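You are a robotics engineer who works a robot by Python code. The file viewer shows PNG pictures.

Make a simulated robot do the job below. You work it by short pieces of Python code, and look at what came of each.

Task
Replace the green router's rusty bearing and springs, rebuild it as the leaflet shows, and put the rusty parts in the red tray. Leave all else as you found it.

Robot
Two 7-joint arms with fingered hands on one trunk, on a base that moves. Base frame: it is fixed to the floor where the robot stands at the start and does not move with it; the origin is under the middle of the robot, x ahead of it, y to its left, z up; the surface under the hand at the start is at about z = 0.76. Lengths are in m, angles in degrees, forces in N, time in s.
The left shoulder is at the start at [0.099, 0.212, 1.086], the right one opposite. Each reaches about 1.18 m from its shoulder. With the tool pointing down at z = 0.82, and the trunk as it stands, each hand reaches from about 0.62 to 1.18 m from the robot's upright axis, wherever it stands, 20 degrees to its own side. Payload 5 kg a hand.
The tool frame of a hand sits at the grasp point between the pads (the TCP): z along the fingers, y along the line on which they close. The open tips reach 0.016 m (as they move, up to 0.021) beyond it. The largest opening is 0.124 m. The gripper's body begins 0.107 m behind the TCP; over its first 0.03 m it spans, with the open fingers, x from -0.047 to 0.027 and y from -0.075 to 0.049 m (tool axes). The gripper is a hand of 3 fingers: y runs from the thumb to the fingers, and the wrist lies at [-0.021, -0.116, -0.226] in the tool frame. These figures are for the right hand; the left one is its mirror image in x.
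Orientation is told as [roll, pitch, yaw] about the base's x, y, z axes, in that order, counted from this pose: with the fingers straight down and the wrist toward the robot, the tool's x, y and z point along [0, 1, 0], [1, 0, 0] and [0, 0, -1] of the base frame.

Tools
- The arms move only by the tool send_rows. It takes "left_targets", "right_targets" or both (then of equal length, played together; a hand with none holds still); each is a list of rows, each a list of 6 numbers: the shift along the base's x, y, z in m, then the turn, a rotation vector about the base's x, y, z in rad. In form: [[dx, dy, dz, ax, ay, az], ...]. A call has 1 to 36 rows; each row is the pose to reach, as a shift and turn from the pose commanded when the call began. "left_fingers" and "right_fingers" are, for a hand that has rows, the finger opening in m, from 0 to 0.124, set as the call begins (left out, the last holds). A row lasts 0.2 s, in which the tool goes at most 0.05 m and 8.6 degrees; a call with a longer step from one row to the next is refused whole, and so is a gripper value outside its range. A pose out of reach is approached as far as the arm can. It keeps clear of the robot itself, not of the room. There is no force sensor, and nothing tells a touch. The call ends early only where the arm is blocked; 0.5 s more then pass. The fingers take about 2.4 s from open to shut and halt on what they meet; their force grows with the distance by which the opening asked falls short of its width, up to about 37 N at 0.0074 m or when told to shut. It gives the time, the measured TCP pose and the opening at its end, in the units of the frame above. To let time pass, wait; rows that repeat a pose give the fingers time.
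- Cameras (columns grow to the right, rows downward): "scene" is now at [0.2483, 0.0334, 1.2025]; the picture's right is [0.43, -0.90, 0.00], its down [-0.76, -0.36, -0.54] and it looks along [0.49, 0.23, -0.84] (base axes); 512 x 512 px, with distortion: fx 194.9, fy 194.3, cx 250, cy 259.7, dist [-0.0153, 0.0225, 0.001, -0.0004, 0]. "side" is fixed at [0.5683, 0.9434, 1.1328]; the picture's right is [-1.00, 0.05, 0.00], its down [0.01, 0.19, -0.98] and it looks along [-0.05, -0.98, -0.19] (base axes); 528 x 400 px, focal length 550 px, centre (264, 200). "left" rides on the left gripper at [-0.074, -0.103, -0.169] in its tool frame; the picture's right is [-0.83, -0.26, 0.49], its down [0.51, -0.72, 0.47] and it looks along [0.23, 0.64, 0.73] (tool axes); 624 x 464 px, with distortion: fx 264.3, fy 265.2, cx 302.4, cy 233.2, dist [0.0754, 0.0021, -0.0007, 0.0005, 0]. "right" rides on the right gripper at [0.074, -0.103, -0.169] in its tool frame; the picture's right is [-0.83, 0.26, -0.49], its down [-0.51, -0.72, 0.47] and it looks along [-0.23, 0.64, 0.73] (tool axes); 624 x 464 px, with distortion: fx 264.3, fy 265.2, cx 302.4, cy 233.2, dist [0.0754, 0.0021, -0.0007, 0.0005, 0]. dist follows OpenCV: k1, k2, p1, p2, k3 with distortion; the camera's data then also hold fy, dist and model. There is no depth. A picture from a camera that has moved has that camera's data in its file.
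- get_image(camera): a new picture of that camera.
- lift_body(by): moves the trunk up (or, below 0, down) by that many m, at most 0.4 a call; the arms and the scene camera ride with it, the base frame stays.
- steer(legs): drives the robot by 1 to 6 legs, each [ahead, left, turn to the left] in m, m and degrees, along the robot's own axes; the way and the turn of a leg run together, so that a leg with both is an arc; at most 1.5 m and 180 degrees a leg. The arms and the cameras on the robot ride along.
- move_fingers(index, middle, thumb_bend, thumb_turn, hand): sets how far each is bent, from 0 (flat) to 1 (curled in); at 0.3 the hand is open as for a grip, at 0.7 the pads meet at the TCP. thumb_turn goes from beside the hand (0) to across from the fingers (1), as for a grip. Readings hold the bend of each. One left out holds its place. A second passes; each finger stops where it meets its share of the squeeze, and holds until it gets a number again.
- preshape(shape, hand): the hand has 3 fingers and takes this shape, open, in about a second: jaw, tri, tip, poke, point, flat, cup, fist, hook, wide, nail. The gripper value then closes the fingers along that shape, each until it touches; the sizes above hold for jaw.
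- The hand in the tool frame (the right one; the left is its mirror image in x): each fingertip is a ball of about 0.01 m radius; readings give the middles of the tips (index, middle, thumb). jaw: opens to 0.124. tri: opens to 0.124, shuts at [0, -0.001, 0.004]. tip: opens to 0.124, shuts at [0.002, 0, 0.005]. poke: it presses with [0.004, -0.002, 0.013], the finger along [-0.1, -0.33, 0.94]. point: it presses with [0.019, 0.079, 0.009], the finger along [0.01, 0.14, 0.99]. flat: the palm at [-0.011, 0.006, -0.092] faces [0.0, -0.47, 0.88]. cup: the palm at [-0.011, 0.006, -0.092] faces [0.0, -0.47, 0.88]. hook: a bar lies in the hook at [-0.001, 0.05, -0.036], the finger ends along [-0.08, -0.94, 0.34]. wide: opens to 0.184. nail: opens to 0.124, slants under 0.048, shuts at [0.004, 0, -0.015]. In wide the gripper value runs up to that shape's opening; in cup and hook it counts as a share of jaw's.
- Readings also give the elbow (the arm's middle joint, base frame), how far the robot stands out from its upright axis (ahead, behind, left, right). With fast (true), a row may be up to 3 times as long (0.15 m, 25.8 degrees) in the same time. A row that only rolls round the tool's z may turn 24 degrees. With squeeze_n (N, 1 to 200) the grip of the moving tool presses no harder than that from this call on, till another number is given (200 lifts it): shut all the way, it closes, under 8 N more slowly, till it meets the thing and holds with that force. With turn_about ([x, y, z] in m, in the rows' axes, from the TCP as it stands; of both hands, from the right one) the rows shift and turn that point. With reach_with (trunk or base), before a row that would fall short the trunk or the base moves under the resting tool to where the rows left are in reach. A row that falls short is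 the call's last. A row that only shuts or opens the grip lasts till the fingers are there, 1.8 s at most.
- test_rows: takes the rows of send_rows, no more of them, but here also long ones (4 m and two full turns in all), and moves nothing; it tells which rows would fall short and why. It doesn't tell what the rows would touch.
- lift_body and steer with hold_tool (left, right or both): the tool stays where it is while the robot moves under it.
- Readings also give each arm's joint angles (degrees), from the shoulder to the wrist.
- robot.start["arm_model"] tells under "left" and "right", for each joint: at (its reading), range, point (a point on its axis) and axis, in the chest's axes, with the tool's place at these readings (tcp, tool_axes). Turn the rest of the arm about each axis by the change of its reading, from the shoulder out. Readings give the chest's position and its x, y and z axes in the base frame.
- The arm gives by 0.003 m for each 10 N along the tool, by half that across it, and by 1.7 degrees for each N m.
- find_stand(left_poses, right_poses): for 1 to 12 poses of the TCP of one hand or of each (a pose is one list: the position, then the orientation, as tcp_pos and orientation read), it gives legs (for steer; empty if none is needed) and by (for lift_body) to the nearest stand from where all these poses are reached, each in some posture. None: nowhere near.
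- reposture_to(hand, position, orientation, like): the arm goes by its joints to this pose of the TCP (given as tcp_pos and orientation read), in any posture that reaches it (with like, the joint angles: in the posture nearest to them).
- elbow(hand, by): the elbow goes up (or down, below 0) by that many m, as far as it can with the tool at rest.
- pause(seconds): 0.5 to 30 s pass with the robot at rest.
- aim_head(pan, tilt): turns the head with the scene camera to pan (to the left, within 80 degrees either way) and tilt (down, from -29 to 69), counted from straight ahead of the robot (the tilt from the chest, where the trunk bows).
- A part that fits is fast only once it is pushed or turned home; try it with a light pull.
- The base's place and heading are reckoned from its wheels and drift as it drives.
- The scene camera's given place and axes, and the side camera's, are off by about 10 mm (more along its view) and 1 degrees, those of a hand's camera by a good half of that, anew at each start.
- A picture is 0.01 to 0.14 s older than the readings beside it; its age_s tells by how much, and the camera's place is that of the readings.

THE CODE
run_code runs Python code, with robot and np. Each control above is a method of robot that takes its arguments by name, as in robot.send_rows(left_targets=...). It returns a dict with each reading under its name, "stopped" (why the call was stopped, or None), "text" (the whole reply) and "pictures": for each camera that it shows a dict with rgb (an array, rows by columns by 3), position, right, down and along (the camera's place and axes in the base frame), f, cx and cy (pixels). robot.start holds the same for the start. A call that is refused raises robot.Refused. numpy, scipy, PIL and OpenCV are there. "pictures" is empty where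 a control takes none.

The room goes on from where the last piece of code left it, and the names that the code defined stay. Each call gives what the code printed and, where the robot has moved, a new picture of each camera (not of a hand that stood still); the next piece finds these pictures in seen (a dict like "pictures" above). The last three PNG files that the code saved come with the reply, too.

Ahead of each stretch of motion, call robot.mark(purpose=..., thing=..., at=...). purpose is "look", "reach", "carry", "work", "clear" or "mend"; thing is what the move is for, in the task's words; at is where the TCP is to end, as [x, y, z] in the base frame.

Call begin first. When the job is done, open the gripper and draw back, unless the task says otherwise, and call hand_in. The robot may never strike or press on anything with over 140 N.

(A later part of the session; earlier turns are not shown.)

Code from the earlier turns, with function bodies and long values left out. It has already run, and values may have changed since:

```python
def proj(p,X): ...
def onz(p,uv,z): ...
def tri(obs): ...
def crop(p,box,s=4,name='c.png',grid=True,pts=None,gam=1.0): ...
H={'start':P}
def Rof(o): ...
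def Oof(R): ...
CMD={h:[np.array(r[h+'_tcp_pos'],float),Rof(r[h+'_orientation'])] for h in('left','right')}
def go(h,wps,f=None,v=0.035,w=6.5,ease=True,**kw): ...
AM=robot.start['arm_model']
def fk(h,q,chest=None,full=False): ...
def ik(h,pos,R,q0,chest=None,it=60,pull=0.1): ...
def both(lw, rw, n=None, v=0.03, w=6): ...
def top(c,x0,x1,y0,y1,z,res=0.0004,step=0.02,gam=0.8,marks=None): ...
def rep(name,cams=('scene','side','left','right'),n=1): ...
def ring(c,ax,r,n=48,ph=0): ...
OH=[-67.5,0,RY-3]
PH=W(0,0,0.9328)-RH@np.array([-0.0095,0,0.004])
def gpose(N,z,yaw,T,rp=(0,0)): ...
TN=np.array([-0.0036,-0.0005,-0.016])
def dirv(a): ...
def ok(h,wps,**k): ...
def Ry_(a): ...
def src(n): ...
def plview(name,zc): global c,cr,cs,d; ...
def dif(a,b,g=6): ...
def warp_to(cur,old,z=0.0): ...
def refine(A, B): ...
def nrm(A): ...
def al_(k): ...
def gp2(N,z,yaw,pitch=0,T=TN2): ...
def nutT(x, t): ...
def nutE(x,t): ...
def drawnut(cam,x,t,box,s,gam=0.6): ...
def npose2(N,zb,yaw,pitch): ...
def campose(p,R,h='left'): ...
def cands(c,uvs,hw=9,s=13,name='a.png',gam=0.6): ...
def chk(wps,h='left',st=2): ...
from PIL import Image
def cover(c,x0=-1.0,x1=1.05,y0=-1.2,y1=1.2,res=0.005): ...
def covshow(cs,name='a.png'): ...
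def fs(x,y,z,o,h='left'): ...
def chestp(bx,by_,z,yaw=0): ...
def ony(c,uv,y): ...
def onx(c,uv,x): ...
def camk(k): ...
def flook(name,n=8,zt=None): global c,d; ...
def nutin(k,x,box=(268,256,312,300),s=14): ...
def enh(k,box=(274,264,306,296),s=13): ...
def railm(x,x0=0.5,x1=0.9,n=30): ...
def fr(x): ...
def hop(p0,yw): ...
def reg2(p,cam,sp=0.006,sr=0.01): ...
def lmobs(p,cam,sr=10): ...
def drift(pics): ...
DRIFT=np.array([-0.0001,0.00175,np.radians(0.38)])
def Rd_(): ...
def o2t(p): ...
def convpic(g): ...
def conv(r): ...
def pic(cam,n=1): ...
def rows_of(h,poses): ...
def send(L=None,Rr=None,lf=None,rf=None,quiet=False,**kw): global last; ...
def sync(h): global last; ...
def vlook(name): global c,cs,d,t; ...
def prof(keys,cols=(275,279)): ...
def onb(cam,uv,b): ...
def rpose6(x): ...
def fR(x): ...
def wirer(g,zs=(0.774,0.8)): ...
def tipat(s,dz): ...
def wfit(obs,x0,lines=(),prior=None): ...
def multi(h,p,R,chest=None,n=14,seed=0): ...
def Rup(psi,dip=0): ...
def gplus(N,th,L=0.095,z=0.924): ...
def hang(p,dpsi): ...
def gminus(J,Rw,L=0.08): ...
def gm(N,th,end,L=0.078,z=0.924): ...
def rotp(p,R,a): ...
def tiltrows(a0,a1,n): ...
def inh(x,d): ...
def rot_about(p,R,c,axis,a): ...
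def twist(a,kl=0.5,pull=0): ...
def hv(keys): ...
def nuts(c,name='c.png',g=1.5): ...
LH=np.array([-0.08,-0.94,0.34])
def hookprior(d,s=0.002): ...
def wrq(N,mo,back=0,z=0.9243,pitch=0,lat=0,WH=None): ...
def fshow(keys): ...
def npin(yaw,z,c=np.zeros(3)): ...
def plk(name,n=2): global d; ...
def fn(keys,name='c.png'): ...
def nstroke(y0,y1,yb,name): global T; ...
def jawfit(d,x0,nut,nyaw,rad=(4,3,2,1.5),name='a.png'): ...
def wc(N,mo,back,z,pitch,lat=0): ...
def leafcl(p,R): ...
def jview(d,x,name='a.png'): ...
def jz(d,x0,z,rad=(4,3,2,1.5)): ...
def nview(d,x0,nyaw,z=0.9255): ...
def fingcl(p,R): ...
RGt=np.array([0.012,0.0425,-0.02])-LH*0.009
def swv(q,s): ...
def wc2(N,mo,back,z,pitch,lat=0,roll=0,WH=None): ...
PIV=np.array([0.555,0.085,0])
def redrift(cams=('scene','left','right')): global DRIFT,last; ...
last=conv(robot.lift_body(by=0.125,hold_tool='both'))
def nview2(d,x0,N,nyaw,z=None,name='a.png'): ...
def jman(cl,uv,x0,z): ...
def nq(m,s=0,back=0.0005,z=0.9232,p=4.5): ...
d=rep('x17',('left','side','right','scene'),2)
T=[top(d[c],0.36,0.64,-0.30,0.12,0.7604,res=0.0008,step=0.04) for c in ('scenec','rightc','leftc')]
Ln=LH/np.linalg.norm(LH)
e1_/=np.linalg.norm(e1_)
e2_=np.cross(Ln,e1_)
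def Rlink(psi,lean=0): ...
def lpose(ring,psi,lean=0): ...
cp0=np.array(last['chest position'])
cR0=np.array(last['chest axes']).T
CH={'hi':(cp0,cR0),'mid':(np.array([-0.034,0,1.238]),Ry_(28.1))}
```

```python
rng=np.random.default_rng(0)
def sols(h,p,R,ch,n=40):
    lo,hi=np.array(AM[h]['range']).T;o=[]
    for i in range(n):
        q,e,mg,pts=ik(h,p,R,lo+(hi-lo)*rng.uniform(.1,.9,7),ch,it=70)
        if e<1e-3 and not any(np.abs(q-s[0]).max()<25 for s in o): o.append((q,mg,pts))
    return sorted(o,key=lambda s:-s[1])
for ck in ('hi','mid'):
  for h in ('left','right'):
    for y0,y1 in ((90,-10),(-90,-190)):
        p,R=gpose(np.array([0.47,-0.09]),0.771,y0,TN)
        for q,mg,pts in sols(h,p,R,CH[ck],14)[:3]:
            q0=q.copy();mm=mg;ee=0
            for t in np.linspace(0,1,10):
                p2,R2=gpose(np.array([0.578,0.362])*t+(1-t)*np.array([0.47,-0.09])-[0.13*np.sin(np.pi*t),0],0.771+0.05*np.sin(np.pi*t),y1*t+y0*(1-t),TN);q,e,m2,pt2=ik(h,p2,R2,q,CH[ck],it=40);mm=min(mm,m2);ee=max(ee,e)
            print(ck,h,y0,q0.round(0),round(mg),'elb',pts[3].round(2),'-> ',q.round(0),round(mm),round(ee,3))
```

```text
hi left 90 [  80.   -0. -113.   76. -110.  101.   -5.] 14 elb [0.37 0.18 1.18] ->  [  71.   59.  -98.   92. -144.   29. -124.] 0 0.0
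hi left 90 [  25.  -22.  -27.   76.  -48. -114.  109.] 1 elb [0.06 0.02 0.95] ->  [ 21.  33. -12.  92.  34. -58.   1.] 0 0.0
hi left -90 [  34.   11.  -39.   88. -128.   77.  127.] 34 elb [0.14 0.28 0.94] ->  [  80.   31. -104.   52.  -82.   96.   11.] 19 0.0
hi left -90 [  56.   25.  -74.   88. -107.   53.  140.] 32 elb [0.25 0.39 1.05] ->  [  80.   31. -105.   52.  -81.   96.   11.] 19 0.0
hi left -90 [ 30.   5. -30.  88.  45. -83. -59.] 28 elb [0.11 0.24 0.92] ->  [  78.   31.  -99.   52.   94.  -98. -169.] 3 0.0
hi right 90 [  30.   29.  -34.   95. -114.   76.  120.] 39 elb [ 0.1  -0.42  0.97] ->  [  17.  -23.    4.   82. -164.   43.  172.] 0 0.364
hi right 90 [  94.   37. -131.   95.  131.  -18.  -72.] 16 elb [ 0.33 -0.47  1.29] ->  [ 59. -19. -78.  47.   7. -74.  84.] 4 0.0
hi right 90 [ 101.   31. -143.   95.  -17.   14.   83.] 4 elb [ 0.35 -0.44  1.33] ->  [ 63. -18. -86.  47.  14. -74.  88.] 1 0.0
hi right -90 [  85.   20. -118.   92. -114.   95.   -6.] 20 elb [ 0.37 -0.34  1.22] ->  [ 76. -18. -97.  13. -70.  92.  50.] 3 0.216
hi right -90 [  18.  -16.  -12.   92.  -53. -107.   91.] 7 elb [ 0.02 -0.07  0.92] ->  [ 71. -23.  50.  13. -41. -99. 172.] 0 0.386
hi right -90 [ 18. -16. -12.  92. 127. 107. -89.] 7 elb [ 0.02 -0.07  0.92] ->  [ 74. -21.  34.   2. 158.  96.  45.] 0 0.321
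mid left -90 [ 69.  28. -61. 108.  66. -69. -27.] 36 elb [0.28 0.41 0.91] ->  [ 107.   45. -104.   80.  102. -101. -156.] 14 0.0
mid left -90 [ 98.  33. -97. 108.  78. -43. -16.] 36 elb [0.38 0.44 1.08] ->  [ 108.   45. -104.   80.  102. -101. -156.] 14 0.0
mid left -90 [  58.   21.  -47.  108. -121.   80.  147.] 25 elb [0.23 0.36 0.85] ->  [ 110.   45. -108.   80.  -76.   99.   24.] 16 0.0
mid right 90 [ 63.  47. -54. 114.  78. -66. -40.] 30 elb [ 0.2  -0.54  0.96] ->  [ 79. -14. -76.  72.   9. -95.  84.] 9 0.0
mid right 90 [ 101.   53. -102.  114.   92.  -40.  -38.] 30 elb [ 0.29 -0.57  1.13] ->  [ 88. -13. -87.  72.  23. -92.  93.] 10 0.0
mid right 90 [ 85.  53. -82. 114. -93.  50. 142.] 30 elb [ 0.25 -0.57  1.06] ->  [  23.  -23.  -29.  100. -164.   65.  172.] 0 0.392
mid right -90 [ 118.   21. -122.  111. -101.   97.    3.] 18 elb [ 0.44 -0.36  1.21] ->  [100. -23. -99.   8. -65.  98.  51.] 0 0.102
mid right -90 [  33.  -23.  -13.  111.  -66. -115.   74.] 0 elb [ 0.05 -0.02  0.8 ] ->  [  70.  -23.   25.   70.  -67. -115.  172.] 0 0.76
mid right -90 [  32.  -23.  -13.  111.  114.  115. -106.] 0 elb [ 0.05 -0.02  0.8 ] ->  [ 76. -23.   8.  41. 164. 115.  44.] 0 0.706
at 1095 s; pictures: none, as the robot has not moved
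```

```python
p0,R0_=CMD['right'];rg0=p0+R0_@RGt;print(rg0,R0_@Ln,R0_@e1_)
wr=[lpose([0.375,-0.065,0.975],45,-5),lpose([0.372,-0.08,0.975],14,0)]
wl=[(np.array([0.53,0.25,1.03]),Rof([0,0,-18])),(np.array([0.46,0.30,1.10]),Rof([0,0,-10]))]
print(ok('right',wr),ok('left',wl))
q=np.array(last['left_joint angles'])
Rp=Rof([0,0,55])
for s in sols('left',np.array([0.50,-0.10,0.78]),Rp,CH['hi'],20)[:5]: print(s[0].round(0),round(s[1]),s[2][3].round(2),s[2][5].round(2))
print()
for s in sols('left',np.array([0.50,-0.10,0.78]),Rof([0,0,0]),CH['hi'],20)[:5]: print(s[0].round(0),round(s[1]),s[2][3].round(2),s[2][5].round(2))
print(OH,PH,[ (k,H[k]['r']['left_joint angles'],H[k]['r']['chest position']) for k in list(H)[:60:6] if 'r' in H[k] and 'left_joint angles' in H[k]['r']])
```

```text
[ 0.3555 -0.0459  0.952 ] [-0.0414 -0.0444  0.9982] [0.4418 0.8952 0.0581]
True True
[  87.    1. -119.   86. -123.   92.  -29.] 23 [0.39 0.2  1.23] [ 0.42 -0.18  1.01]
[  78.    5. -107.   86.   45. -101.  144.] 14 [0.36 0.23 1.16] [ 0.42 -0.18  1.01]
[  24.  -15.  -35.   86.  -42. -102.   81.] 8 [0.06 0.07 0.93] [ 0.42 -0.18  1.01]
[  22.  -18.  -31.   86.  133.   99. -102.] 5 [0.05 0.05 0.93] [ 0.42 -0.18  1.01]

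[ 37.  13. -59.  99.  -2. -82.  60.] 33 [0.15 0.3  0.95] [ 0.38 -0.08  1.01]
[ 19.  -4. -33.  99. -19. -77.  32.] 19 [0.03 0.16 0.9 ] [ 0.38 -0.08  1.01]
[  77.   18. -107.   99. -157.   74.  -79.] 7 [0.35 0.33 1.16] [ 0.38 -0.08  1.01]
[  19.   -4.  -33.   99.  161.   77. -148.] 3 [0.02 0.16 0.9 ] [ 0.38 -0.08  1.01]
[-67.5, 0, -4.55] [0.5563 0.0923 0.9256] [('g2', [87.0, 50.0, -22.0, 129.7, 69.7, -92.6, 64.1], [-0.0053, 0.0002, 1.0968]), ('g8', [116.6, 25.0, -103.2, 132.1, 19.8, -77.4, 141.9], [-0.0041, 0.0, 1.0963]), ('s5', [126.6, 66.7, -84.1, 108.4, 64.4, -71.7, 50.8], [-0.0091, -0.0013, 1.1092]), ('t5', [81.5, 43.4, -52.8, 115.3, 54.8, -75.6, 24.5], [-0.032, -0.0009, 1.2424]), ('c2', [129.9, 79.8, -75.9, 115.2, 94.0, -62.9, 44.3], [-0.0084, -0.0006, 1.1119]), ('c8', [130.5, 79.8, -76.3, 115.2, 94.1, -62.9, 44.3], [-0.0075, -0.0001, 1.1113]), ('h3', [122.6, 72.2, -102.4, 127.0, 75.2, -6.3, 81.3], [-0.0071, -0.0008, 1.1124]), ('k4', [120.8, 72.4, -101.8, 126.9, 73.4, -5.9, 82.3], [-0.0102, 0.0001, 1.1196])]
at 1095 s; pictures: scene, side
```

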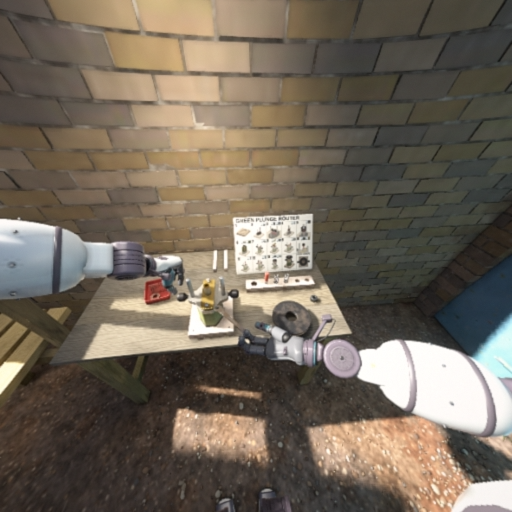

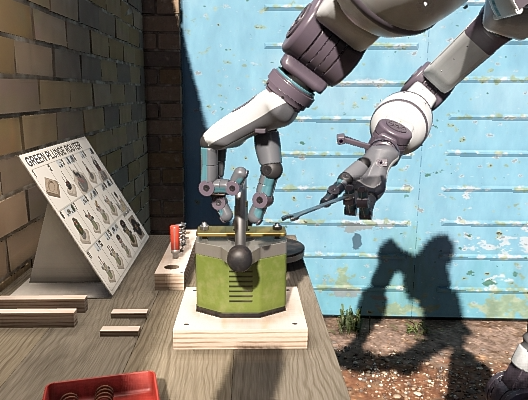

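```python
robot.mark(purpose='mend',thing='wrench (to the bench edge, to get it off the finger)',at=lpose([0.394,-0.08,0.764],14)[0].tolist())
L_,R_=both(wl,wr,v=0.02,w=5)
send(L_,R_)
d=rep('y0',('left','side','right','scene'),1)
crop(d['scenec'],(200,280,300,360),10,'a.png')
crop(d['sidec'],(240,150,400,260),7,'b.png')
```

```text
t 1098.3 stopped None
left [0.4608, 0.301, 1.1001] [0.0, -0.1, -10.12] w 0.0217 err mm [0.8 1.  0.1] deg [-0.  -0.1 -0.1] 
   tips [[-0.0025, 0.0206, 0.0046], [0.0127, -0.0039, -0.0554], [0.0003, -0.022, 0.0045]] q [-30.7, 113.1, 27.5, 131.3, 56.4, -44.1, 64.9]
right [0.3736, -0.0728, 1.0313] [-167.1, 69.8, 28.08] w 0.0399 err mm [-0.4 -1.9 -0.3] deg [-0.2  0.1  0.3] 
   tips [[0.0115, 0.0414, -0.0196], [-0.0148, 0.0464, -0.0122], [0.0624, 0.0591, -0.0517]] q [38.4, 51.8, -84.1, 141.9, -38.6, -71.8, -93.4]
left true tcp [0.4613 0.2994 1.0991] router [-0.1001  0.2117  1.0991] dev mm [ 1.3 -0.6 -0.9] deg [ 0.1 -0.1 -0.1]
right true tcp [ 0.3743 -0.0714  1.0313] router [-0.1771 -0.1613  1.0313] dev mm [ 0.4 -0.5 -0.3] deg [-0.2  0.   0.2]
at 1098 s; pictures: scene, right, left, side, a.png, b.png
```

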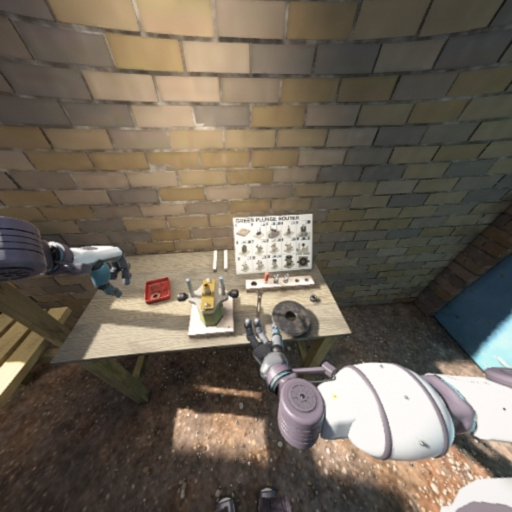

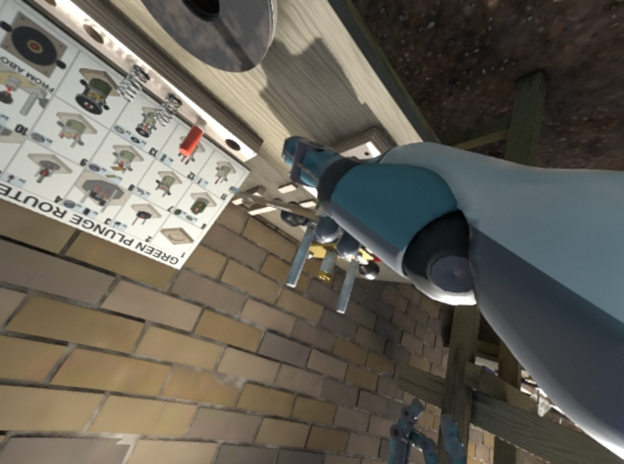

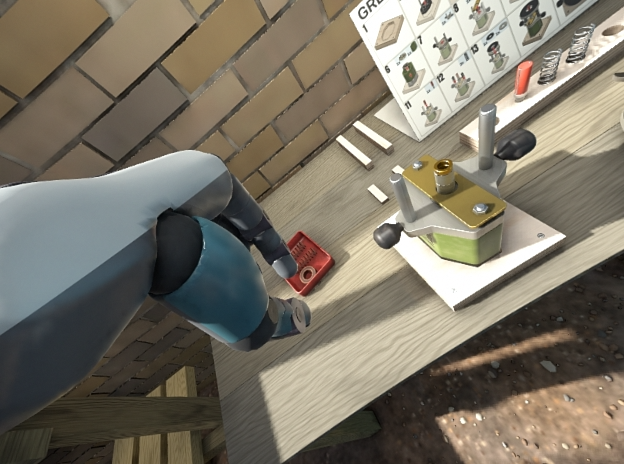

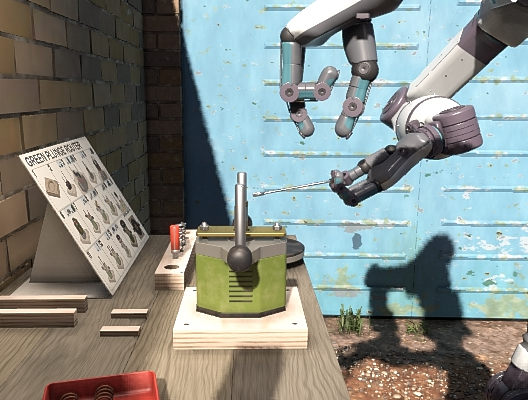

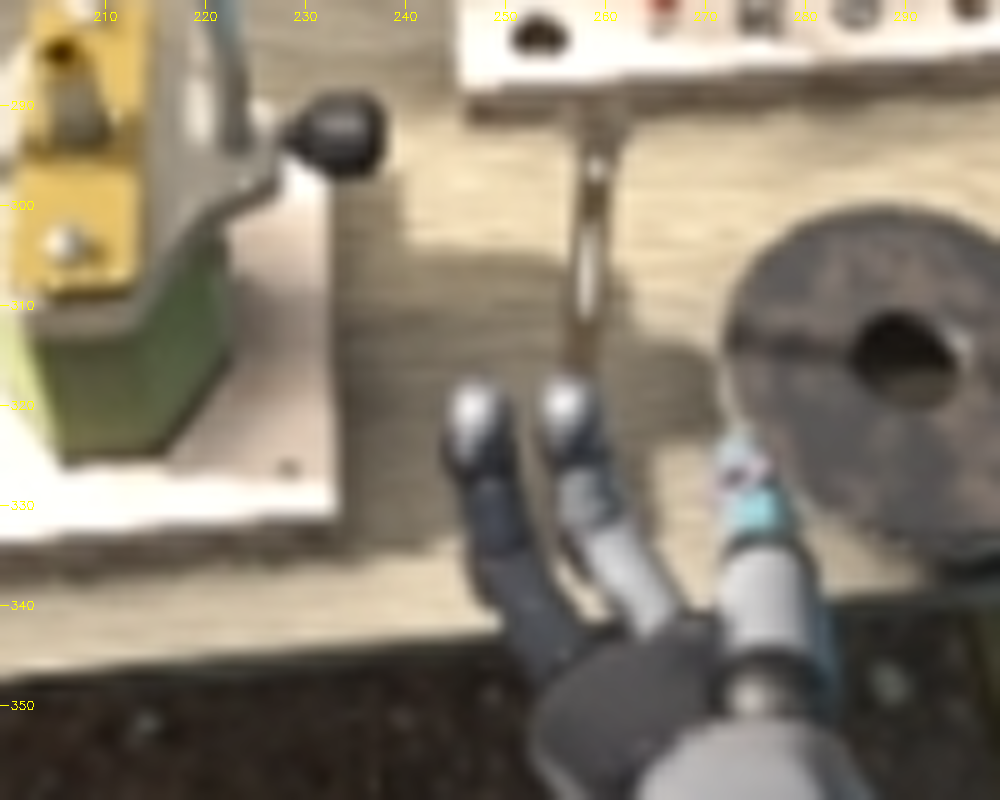

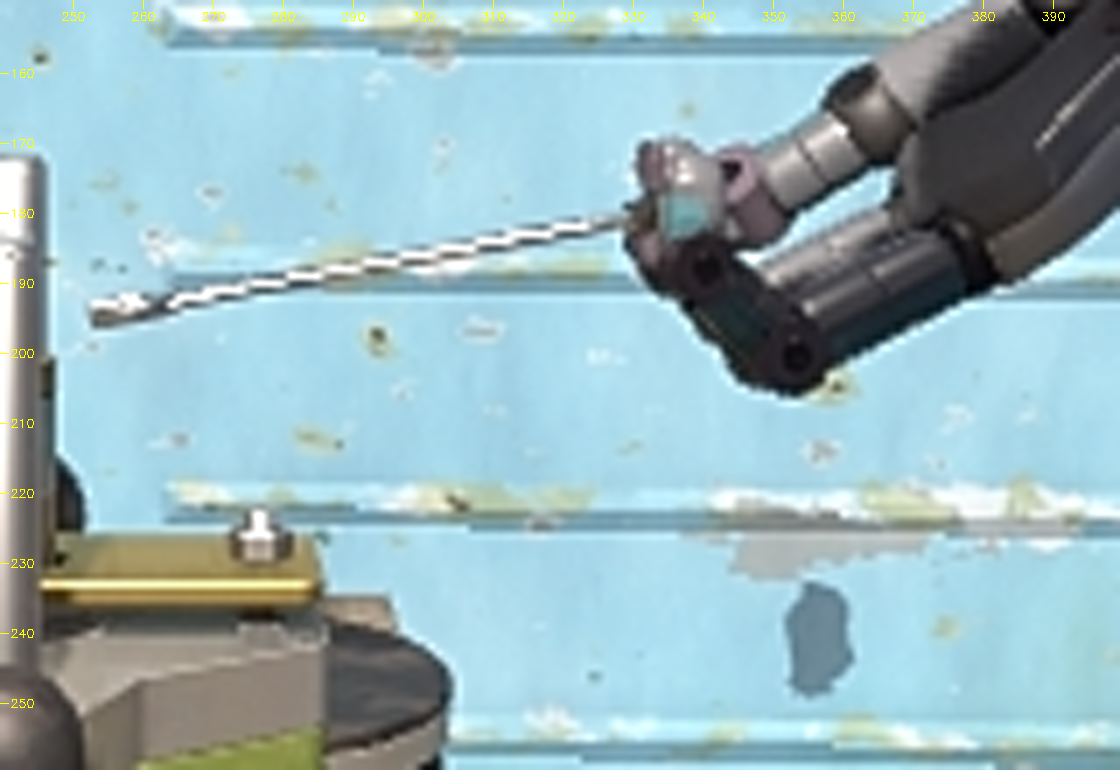

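```python
pp,R=d['rightt'];rg=pp+R@(np.array(last['right_fingertips'][0])-LH*0.009);print(rg,proj(d['sidec'],rg),proj(d['sidec'],pp+np.array(last['right_fingertips'])@R.T))
J=tri([(d['scenec'],(259.5,292)),(d['sidec'],(257.5,193.5))]) if False else None
crop(d['sidec'],(315,160,375,210),20,'a.png',gam=0.6,pts=proj(d['sidec'],np.vstack([ring(rg,[0,0,1],0.0105),pp+np.array(last['right_fingertips'])@R.T])))
crop(d['rightc'],(225,170,375,270),8,'b.png',gam=0.6,pts=proj(d['rightc'],np.vstack([ring(rg,[0,0,1],0.0105),pp+np.array(last['right_fingertips'])@R.T])))
```

```text
[ 0.3723 -0.0803  0.9759] [[336.125  178.5445]] [[336.2705 173.824 ]
 [338.4905 176.1479]
 [335.7459 185.4052]]
at 1098 s; pictures: a.png, b.png
```

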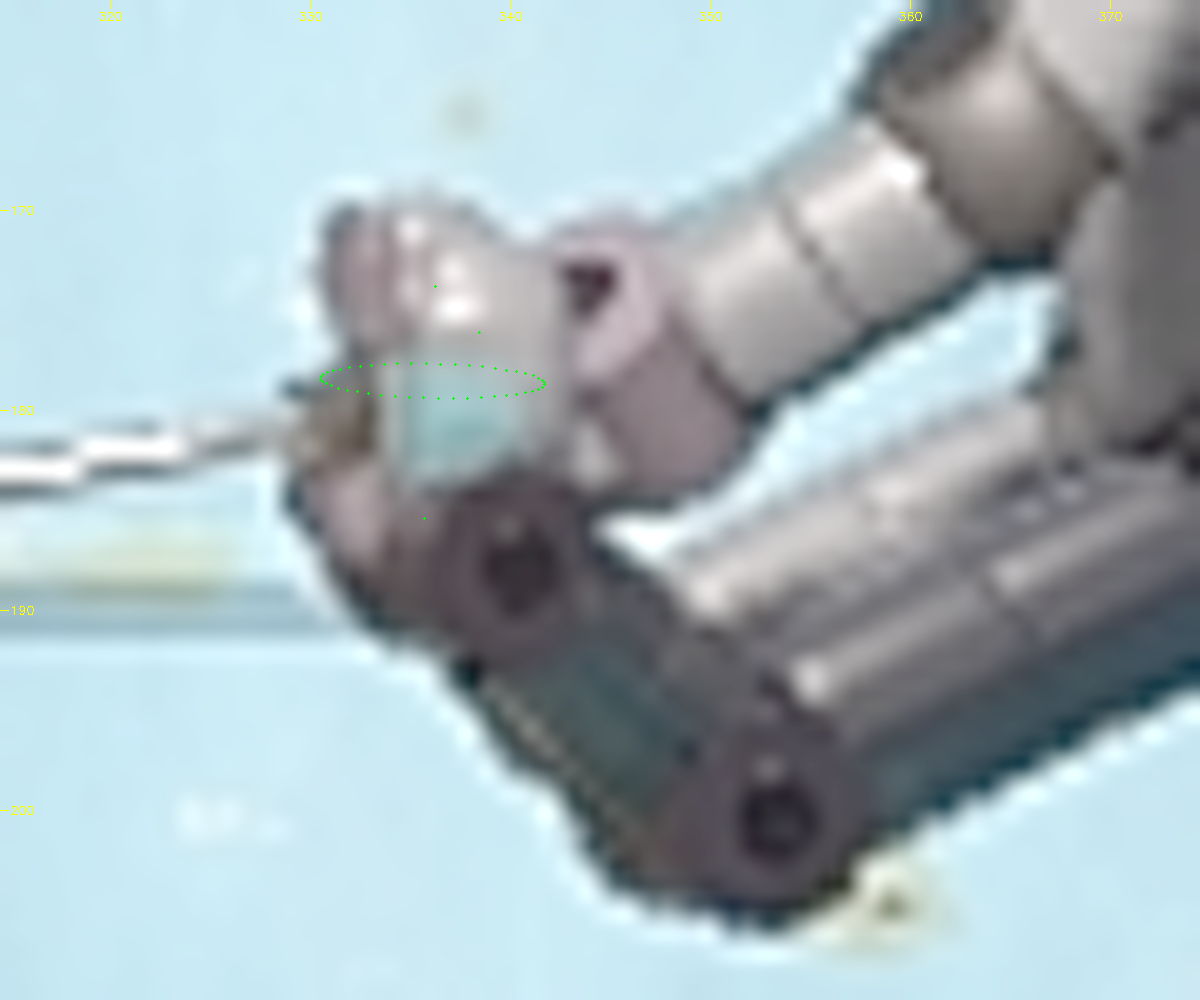

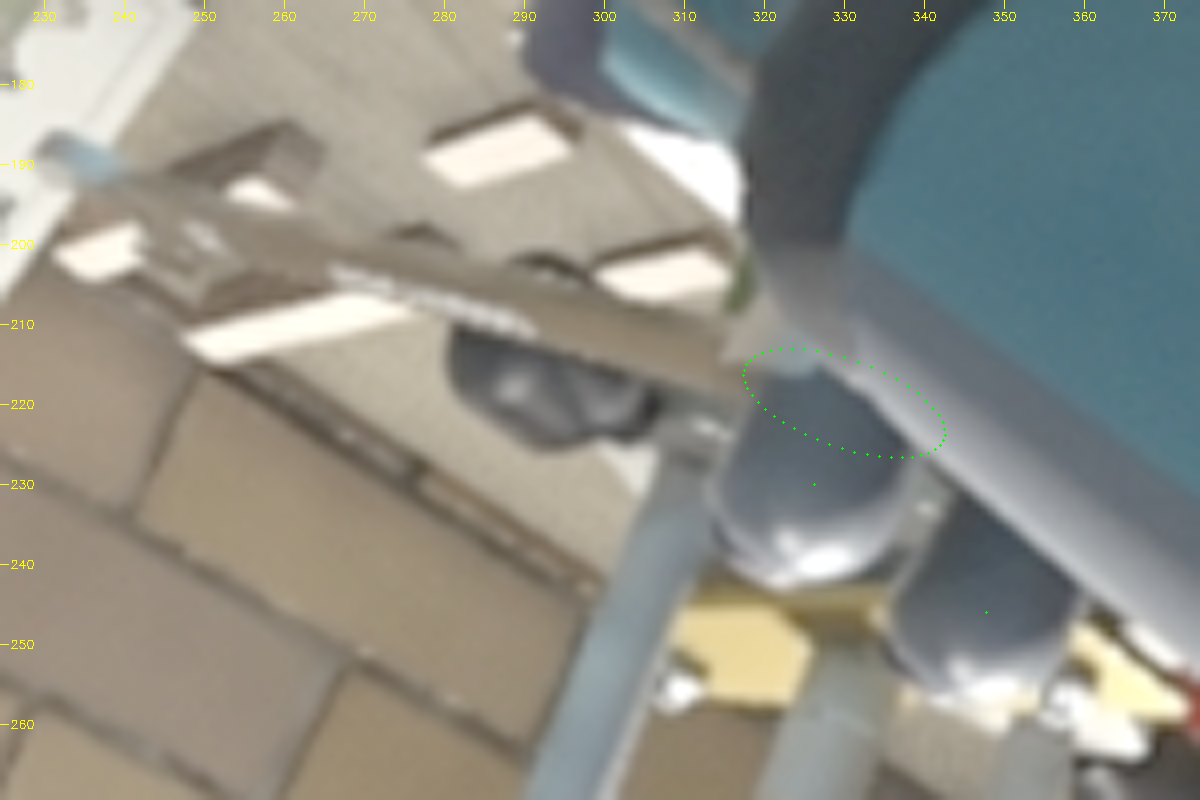

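```python
PSI=12
tp=np.array(last['right_fingertips'])
q=lpose([0.395,-0.078,0.769],PSI);print((q[0]+tp@q[1].T).round(4))
w=[lpose([0.385,-0.08,0.86],13),lpose([0.393,-0.078,0.80],PSI),(*q,0.008)]
if ok('right',w): go('right',w,v=0.025,w=4)
d=rep('y1',('side','right','scene'),2)
crop(d['scenec'],(215,290,305,370),10,'a.png')
crop(d['sidec'],(270,250,390,330),9,'b.png',gam=0.8)
crop(d['rightc'],(200,130,400,290),6,'c.png',gam=0.7)
```

```text
[[ 0.3949 -0.0776  0.7792]
 [ 0.3971 -0.0499  0.7792]
 [ 0.3829 -0.1305  0.7477]]
t 1101.5 stopped None
right [0.3966, -0.0695, 0.8269] [-167.2, 69.5, 25.78] w 0.0399 err mm [-0.7 -0.5  1.3] deg [-0.1 -0.2  0.1] 
   tips [[0.0115, 0.0414, -0.0196], [-0.0148, 0.0464, -0.0122], [0.0624, 0.0591, -0.0517]] q [31.1, 43.9, -86.4, 114.7, -55.4, -62.3, -75.0]
right true tcp [ 0.3965 -0.0693  0.8274] router [-0.155  -0.1586  0.8274] dev mm [-0.8 -0.4  1.8] deg [-0.1 -0.3  0.1]
at 1102 s; pictures: scene, right, side, a.png, b.png, c.png
```

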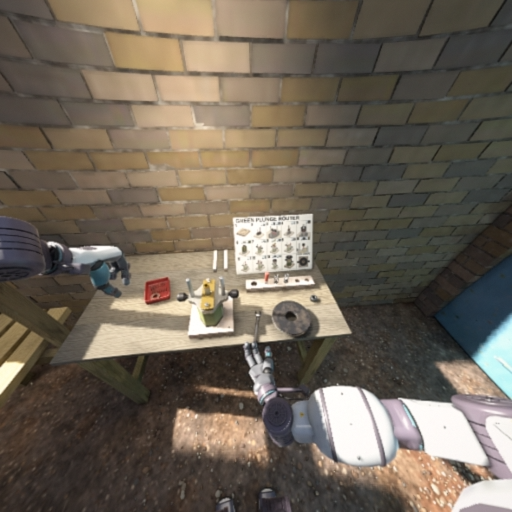

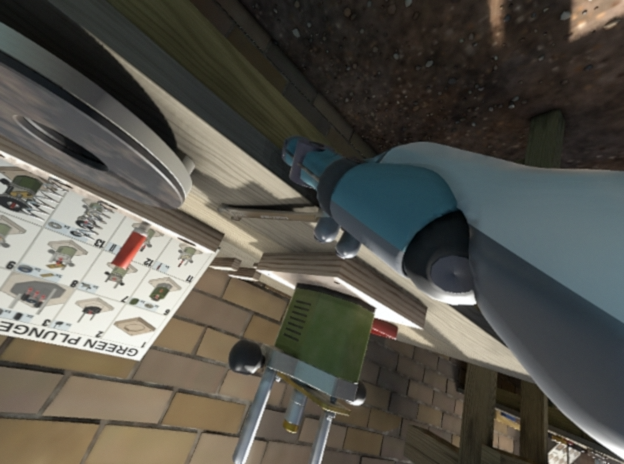

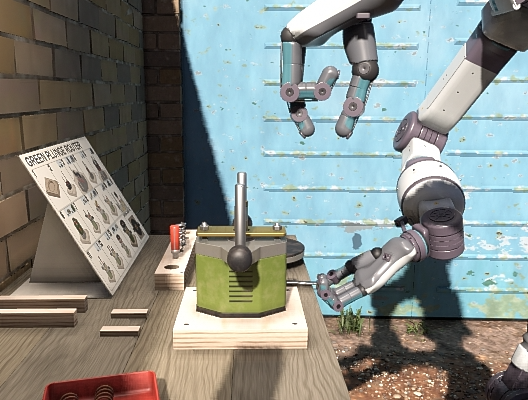

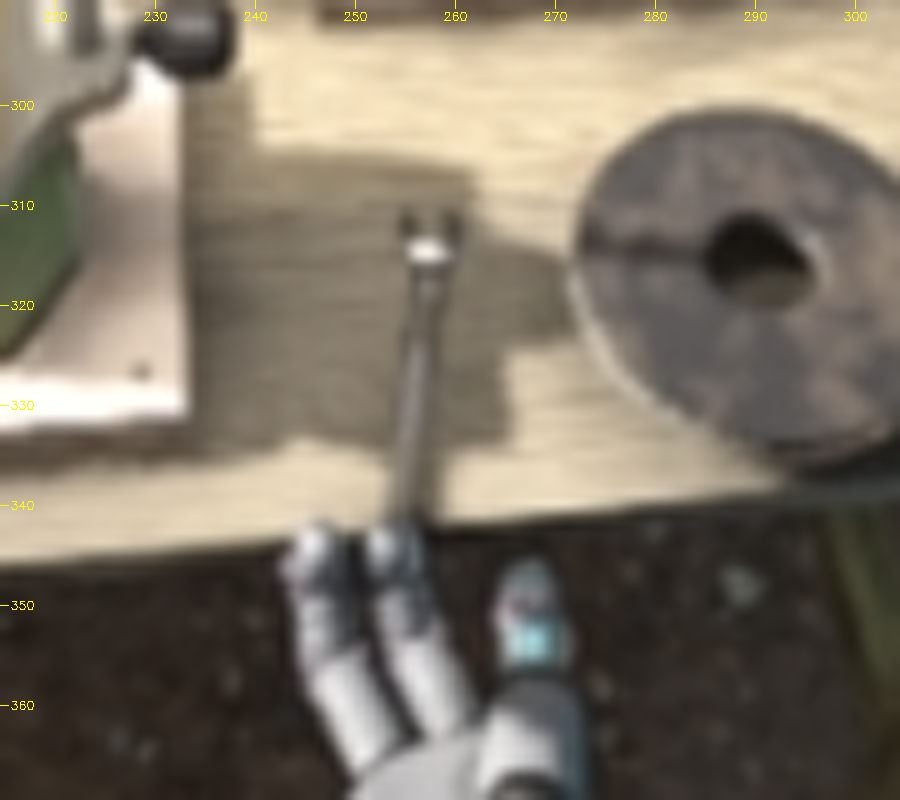

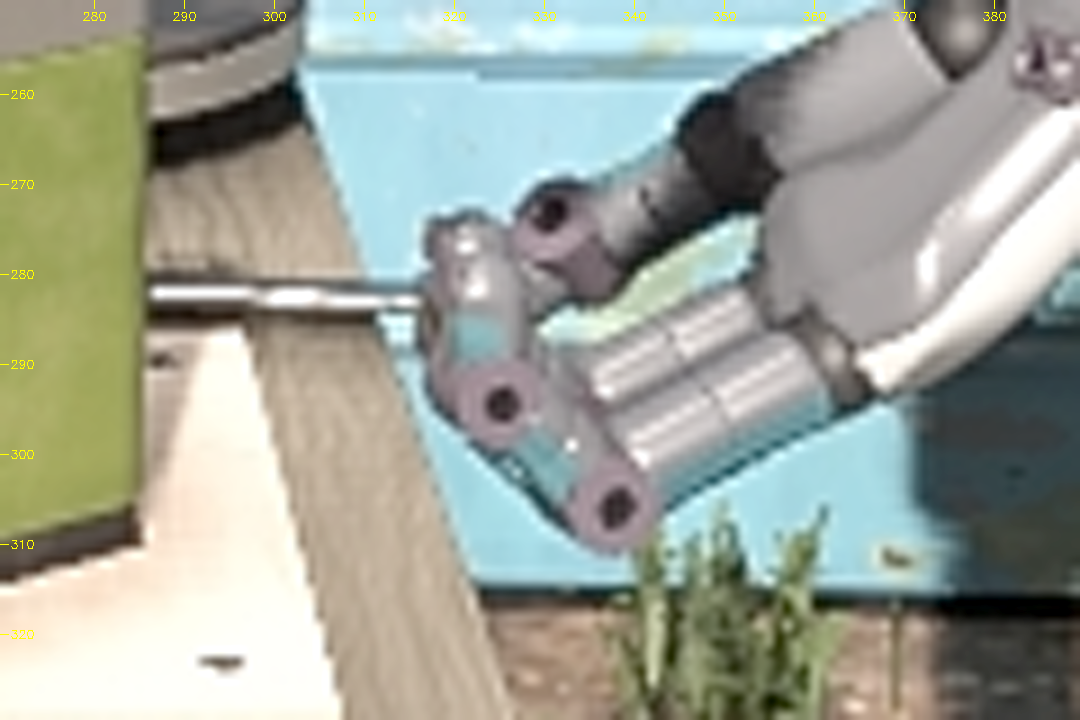

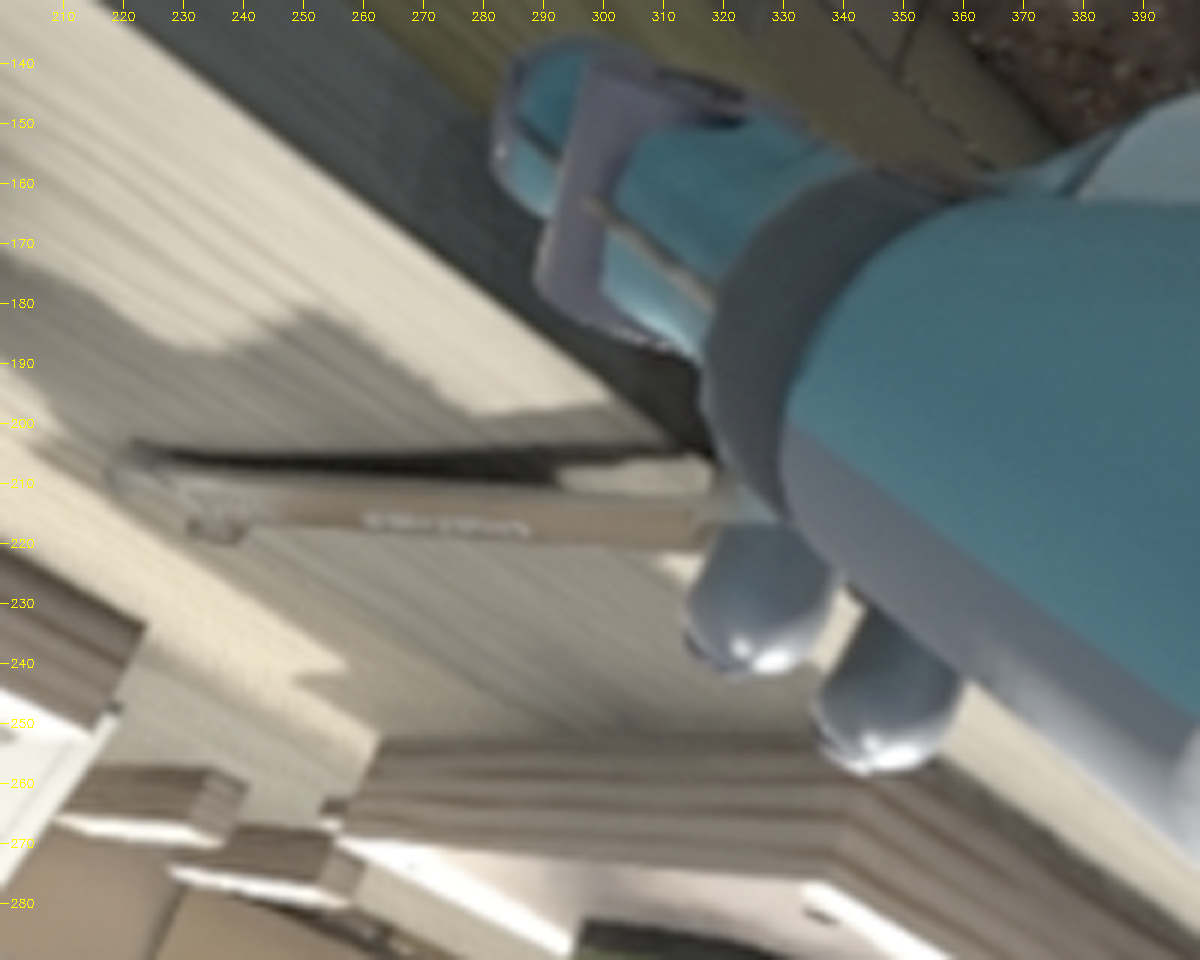

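```python
Jw=onz(d['scenec'],np.array([[257.3,312.3]]),0.765)[0];pp,R=d['rightt'];rg=pp+R@(np.array(last['right_fingertips'][0])-LH*0.013)
v=Jw-rg;print(Jw,rg,np.linalg.norm(v[:2]),np.degrees(np.arctan2(v[1],v[0])))
print(tri([(d['scenec'],np.array((257.3,313.0))),(d['rightc'],np.array((229,212.5)))]))
ch=(np.array(last['chest position']),np.array(last['chest axes']).T)
q0=np.array(last['left_joint angles']);PT=np.array([0.47,-0.06,1.08]);RT=Rof([0,0,-10])
S=sols('left',PT,RT,ch,16)
for s in S[:5]: print(s[0].round(0),round(s[1]),s[2][3].round(2))
q1=ik('left',PT,RT,np.array([60,20,-70,110,10,-85,60.]),ch)[0];print(q1)
for t in np.linspace(0,1,9):
    p,R,pts,_=fk('left',q0*(1-t)+q1*t,ch,True);print(p.round(2),'elb',pts[3].round(2),'wr',pts[5].round(2))
```

```text
[ 0.5439 -0.1147  0.765 ] [ 0.3944 -0.0781  0.768 ] 0.15395359686699153 -13.776046075301132
(array([ 0.5422, -0.1154,  0.7628]), [array([ 0.2, -0.1]), array([0.8, 0.1])])
[101.  30. -98. 124.  48. -81.  90.] 20 [0.36 0.42 1.36]
[ 111.   27. -109.  124. -129.   74.  -84.] 20 [0.36 0.41 1.43]
[ 78.2426  28.2911 -74.7285 124.36    38.9539 -96.0966  74.3112]
[0.46 0.3  1.1 ] elb [0.08 0.65 1.5 ] wr [0.35 0.34 1.33]
[0.45 0.39 1.09] elb [0.   0.68 1.45] wr [0.33 0.41 1.32]
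[0.44 0.43 1.06] elb [-0.04  0.69  1.37] wr [0.32 0.44 1.29]
[0.43 0.41 1.03] elb [-0.04  0.68  1.28] wr [0.32 0.43 1.25]
[0.45 0.34 1.  ] elb [-0.01  0.66  1.2 ] wr [0.34 0.38 1.22]
[0.47 0.24 0.99] elb [0.06 0.62 1.15] wr [0.37 0.3  1.22]
[0.48 0.13 1.01] elb [0.16 0.56 1.13] wr [0.39 0.2  1.24]
[0.48 0.03 1.04] elb [0.25 0.49 1.15] wr [0.39 0.09 1.27]
[ 0.47 -0.06  1.08] elb [0.33 0.41 1.21] wr [ 0.36 -0.02  1.31]
at 1102 s; pictures: none, as the robot has not moved
```

```python
PT=np.array([0.43,-0.04,1.10]);RT=Rof([0,0,-10])
q1=ik('left',PT,RT,np.array([78,28,-75,124,39,-96,74.]),ch)[0];print(q1)
for t in np.linspace(0,1,9):
    p,R,pts,_=fk('left',q0*(1-t)+q1*t,ch,True);print(p.round(2),end=' ')
def t2o(p): return PIV+(np.array(p,float)-PIV-np.r_[DRIFT[:2],0])@Rd_()
def repost(h,p,R,like):
    global last
    last=conv(robot.reposture_to(hand=h,position=[float(v) for v in t2o(p)],orientation=[float(v) for v in Oof(Rd_().T@R)],like=[float(v) for v in like]))
    print(last['stopped'],last[h+'_tcp_pos'],last[h+'_orientation'],last[h+'_joint angles'],last['chest position']);sync(h)
robot.mark(purpose='mend',thing='wrench (hold it down on the bench)',at=[0.52,-0.11,0.778])
repost('left',PT,RT,q1)
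last=conv(robot.preshape(shape='poke',hand='left'));print(last['left_fingertips'],last['right_fingertips'],last['right_tcp_pos'])
sync('left')
d=rep('y2',('left','side','right','scene'),1)
Image.fromarray(d['left']['rgb']).save('a.png')
```

```text
[ 91.6492  32.5457 -86.5204 131.1002  46.2832 -91.6667  85.6546]
[0.46 0.3  1.1 ] [0.45 0.38 1.1 ] [0.43 0.41 1.07] [0.43 0.37 1.04] [0.44 0.3  1.03] [0.45 0.2  1.03] [0.45 0.1  1.05] [0.44 0.01 1.08] [ 0.43 -0.04  1.1 ] None [0.4306, -0.0399, 1.1] [0.0, 0.2, -10.02] [88.6, 32.3, -83.5, 130.9, 45.4, -93.6, 83.7] [-0.0909, -0.0003, 1.368]
[[-0.0036, 0.0091, 0.0055], [0.0131, -0.0041, -0.05], [-0.0142, 0.0003, -0.0462]] [[0.0117, 0.0418, -0.02], [-0.0148, 0.0464, -0.0122], [0.0624, 0.0591, -0.0517]] [0.3957, -0.07, 0.8266]
left true tcp [ 0.4301 -0.0414  1.0995] router [-0.1222 -0.1297  1.0995] dev mm [-0.1 -1.8 -0.3] deg [-0.  0.  0.]
right true tcp [ 0.3961 -0.0696  0.8268] router [-0.1553 -0.1588  0.8268] dev mm [-1.2 -0.6  1.2] deg [-0.1 -0.2  0. ]
at 1111 s; pictures: scene, left, side, a.png
```

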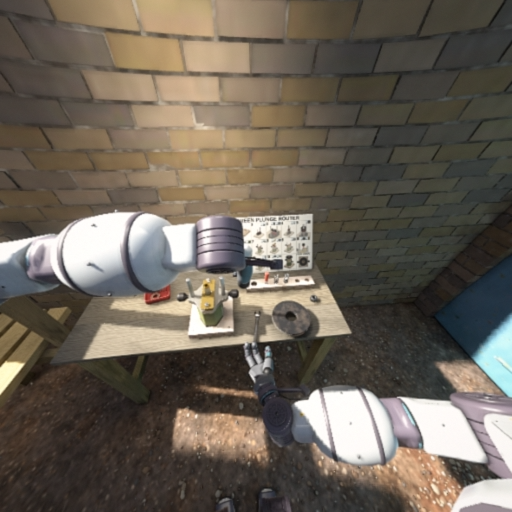

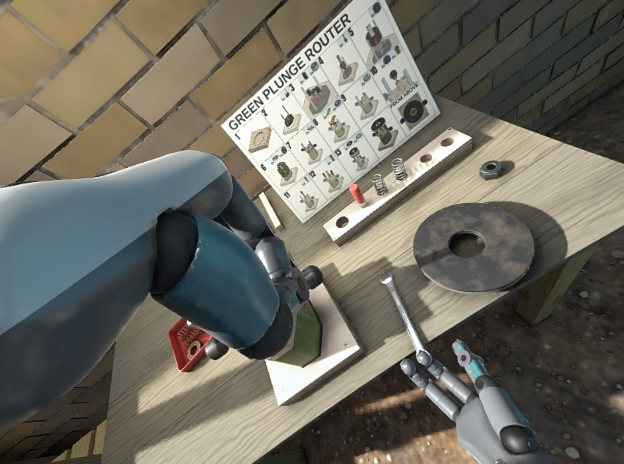

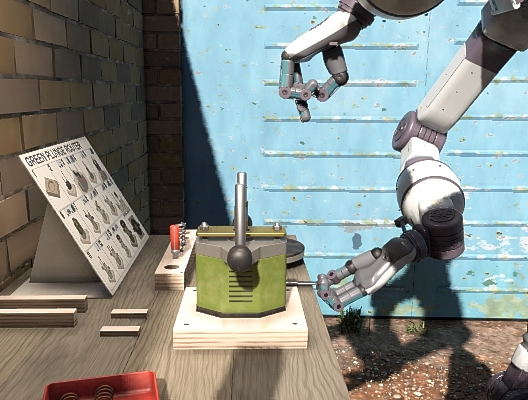

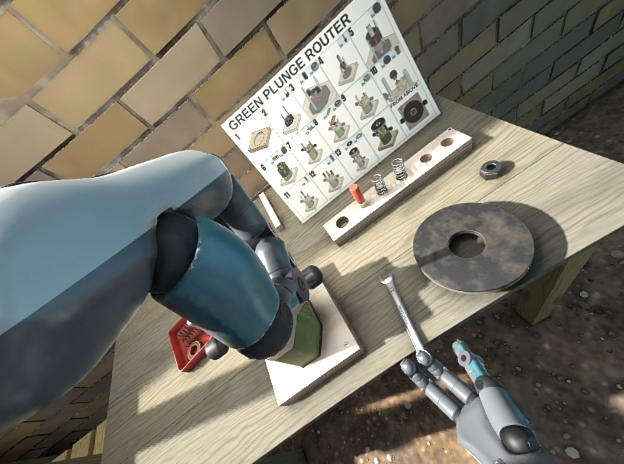

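```python
TPK=np.array([-0.0036,0.0091,0.0055])
Jl=onz(d['leftc'],np.array([[386.3,279.5]]),0.766)[0];print(Jl)
Rpk=Rof([0,0,-12])
def ppk(P,z): return np.r_[P[:2],z]-Rpk@TPK,Rpk
PP=np.array([0.521,-0.1097])
w=[ppk([0.47,-0.095],0.96),ppk([0.51,-0.109],0.84),(*ppk(PP,0.788),0.015)]
if ok('left',w): go('left',w,v=0.035)
d=rep('y3',('left','side','right','scene'),1)
pp,R=d['leftt'];tip=pp+R@TPK;print(tip)
Image.fromarray(top(d['leftc'],0.39,0.58,-0.16,-0.05,0.7655,res=0.0002,step=0.01,marks=np.vstack([ring(np.r_[tip[:2],0.7655],[0,0,1],0.002)]))).save('a.png')
crop(d['rightc'],(180,130,380,290),6,'c.png',gam=0.7,pts=proj(d['rightc'],np.array([tip,np.r_[tip[:2],0.7655]])))
```

```text
[ 0.5317 -0.1133  0.766 ]
t 1114.0 stopped None
left [0.5138, -0.1069, 0.7932] [0.2, -0.3, -12.02] w 0.0 err mm [ 1.  -2.6 -0.3] deg [ 0.1 -0.3 -0. ] 
   tips [[-0.0038, 0.0012, 0.0042], [0.0119, -0.0036, -0.0571], [-0.0093, -0.0039, -0.0504]] q [71.1, 21.5, -98.2, 99.5, 20.9, -68.5, 82.7]
left true tcp [ 0.5137 -0.107   0.793 ] router [-0.0368 -0.1931  0.793 ] dev mm [ 0.8 -2.8 -0.5] deg [ 0.2 -0.4  0. ]
right true tcp [ 0.3958 -0.0697  0.8267] router [-0.1556 -0.159   0.8267] dev mm [-1.4 -0.7  1.1] deg [-0.1 -0.2  0.1]
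[ 0.5219 -0.1124  0.7875]
at 1114 s; pictures: scene, left, side, a.png, c.png
```

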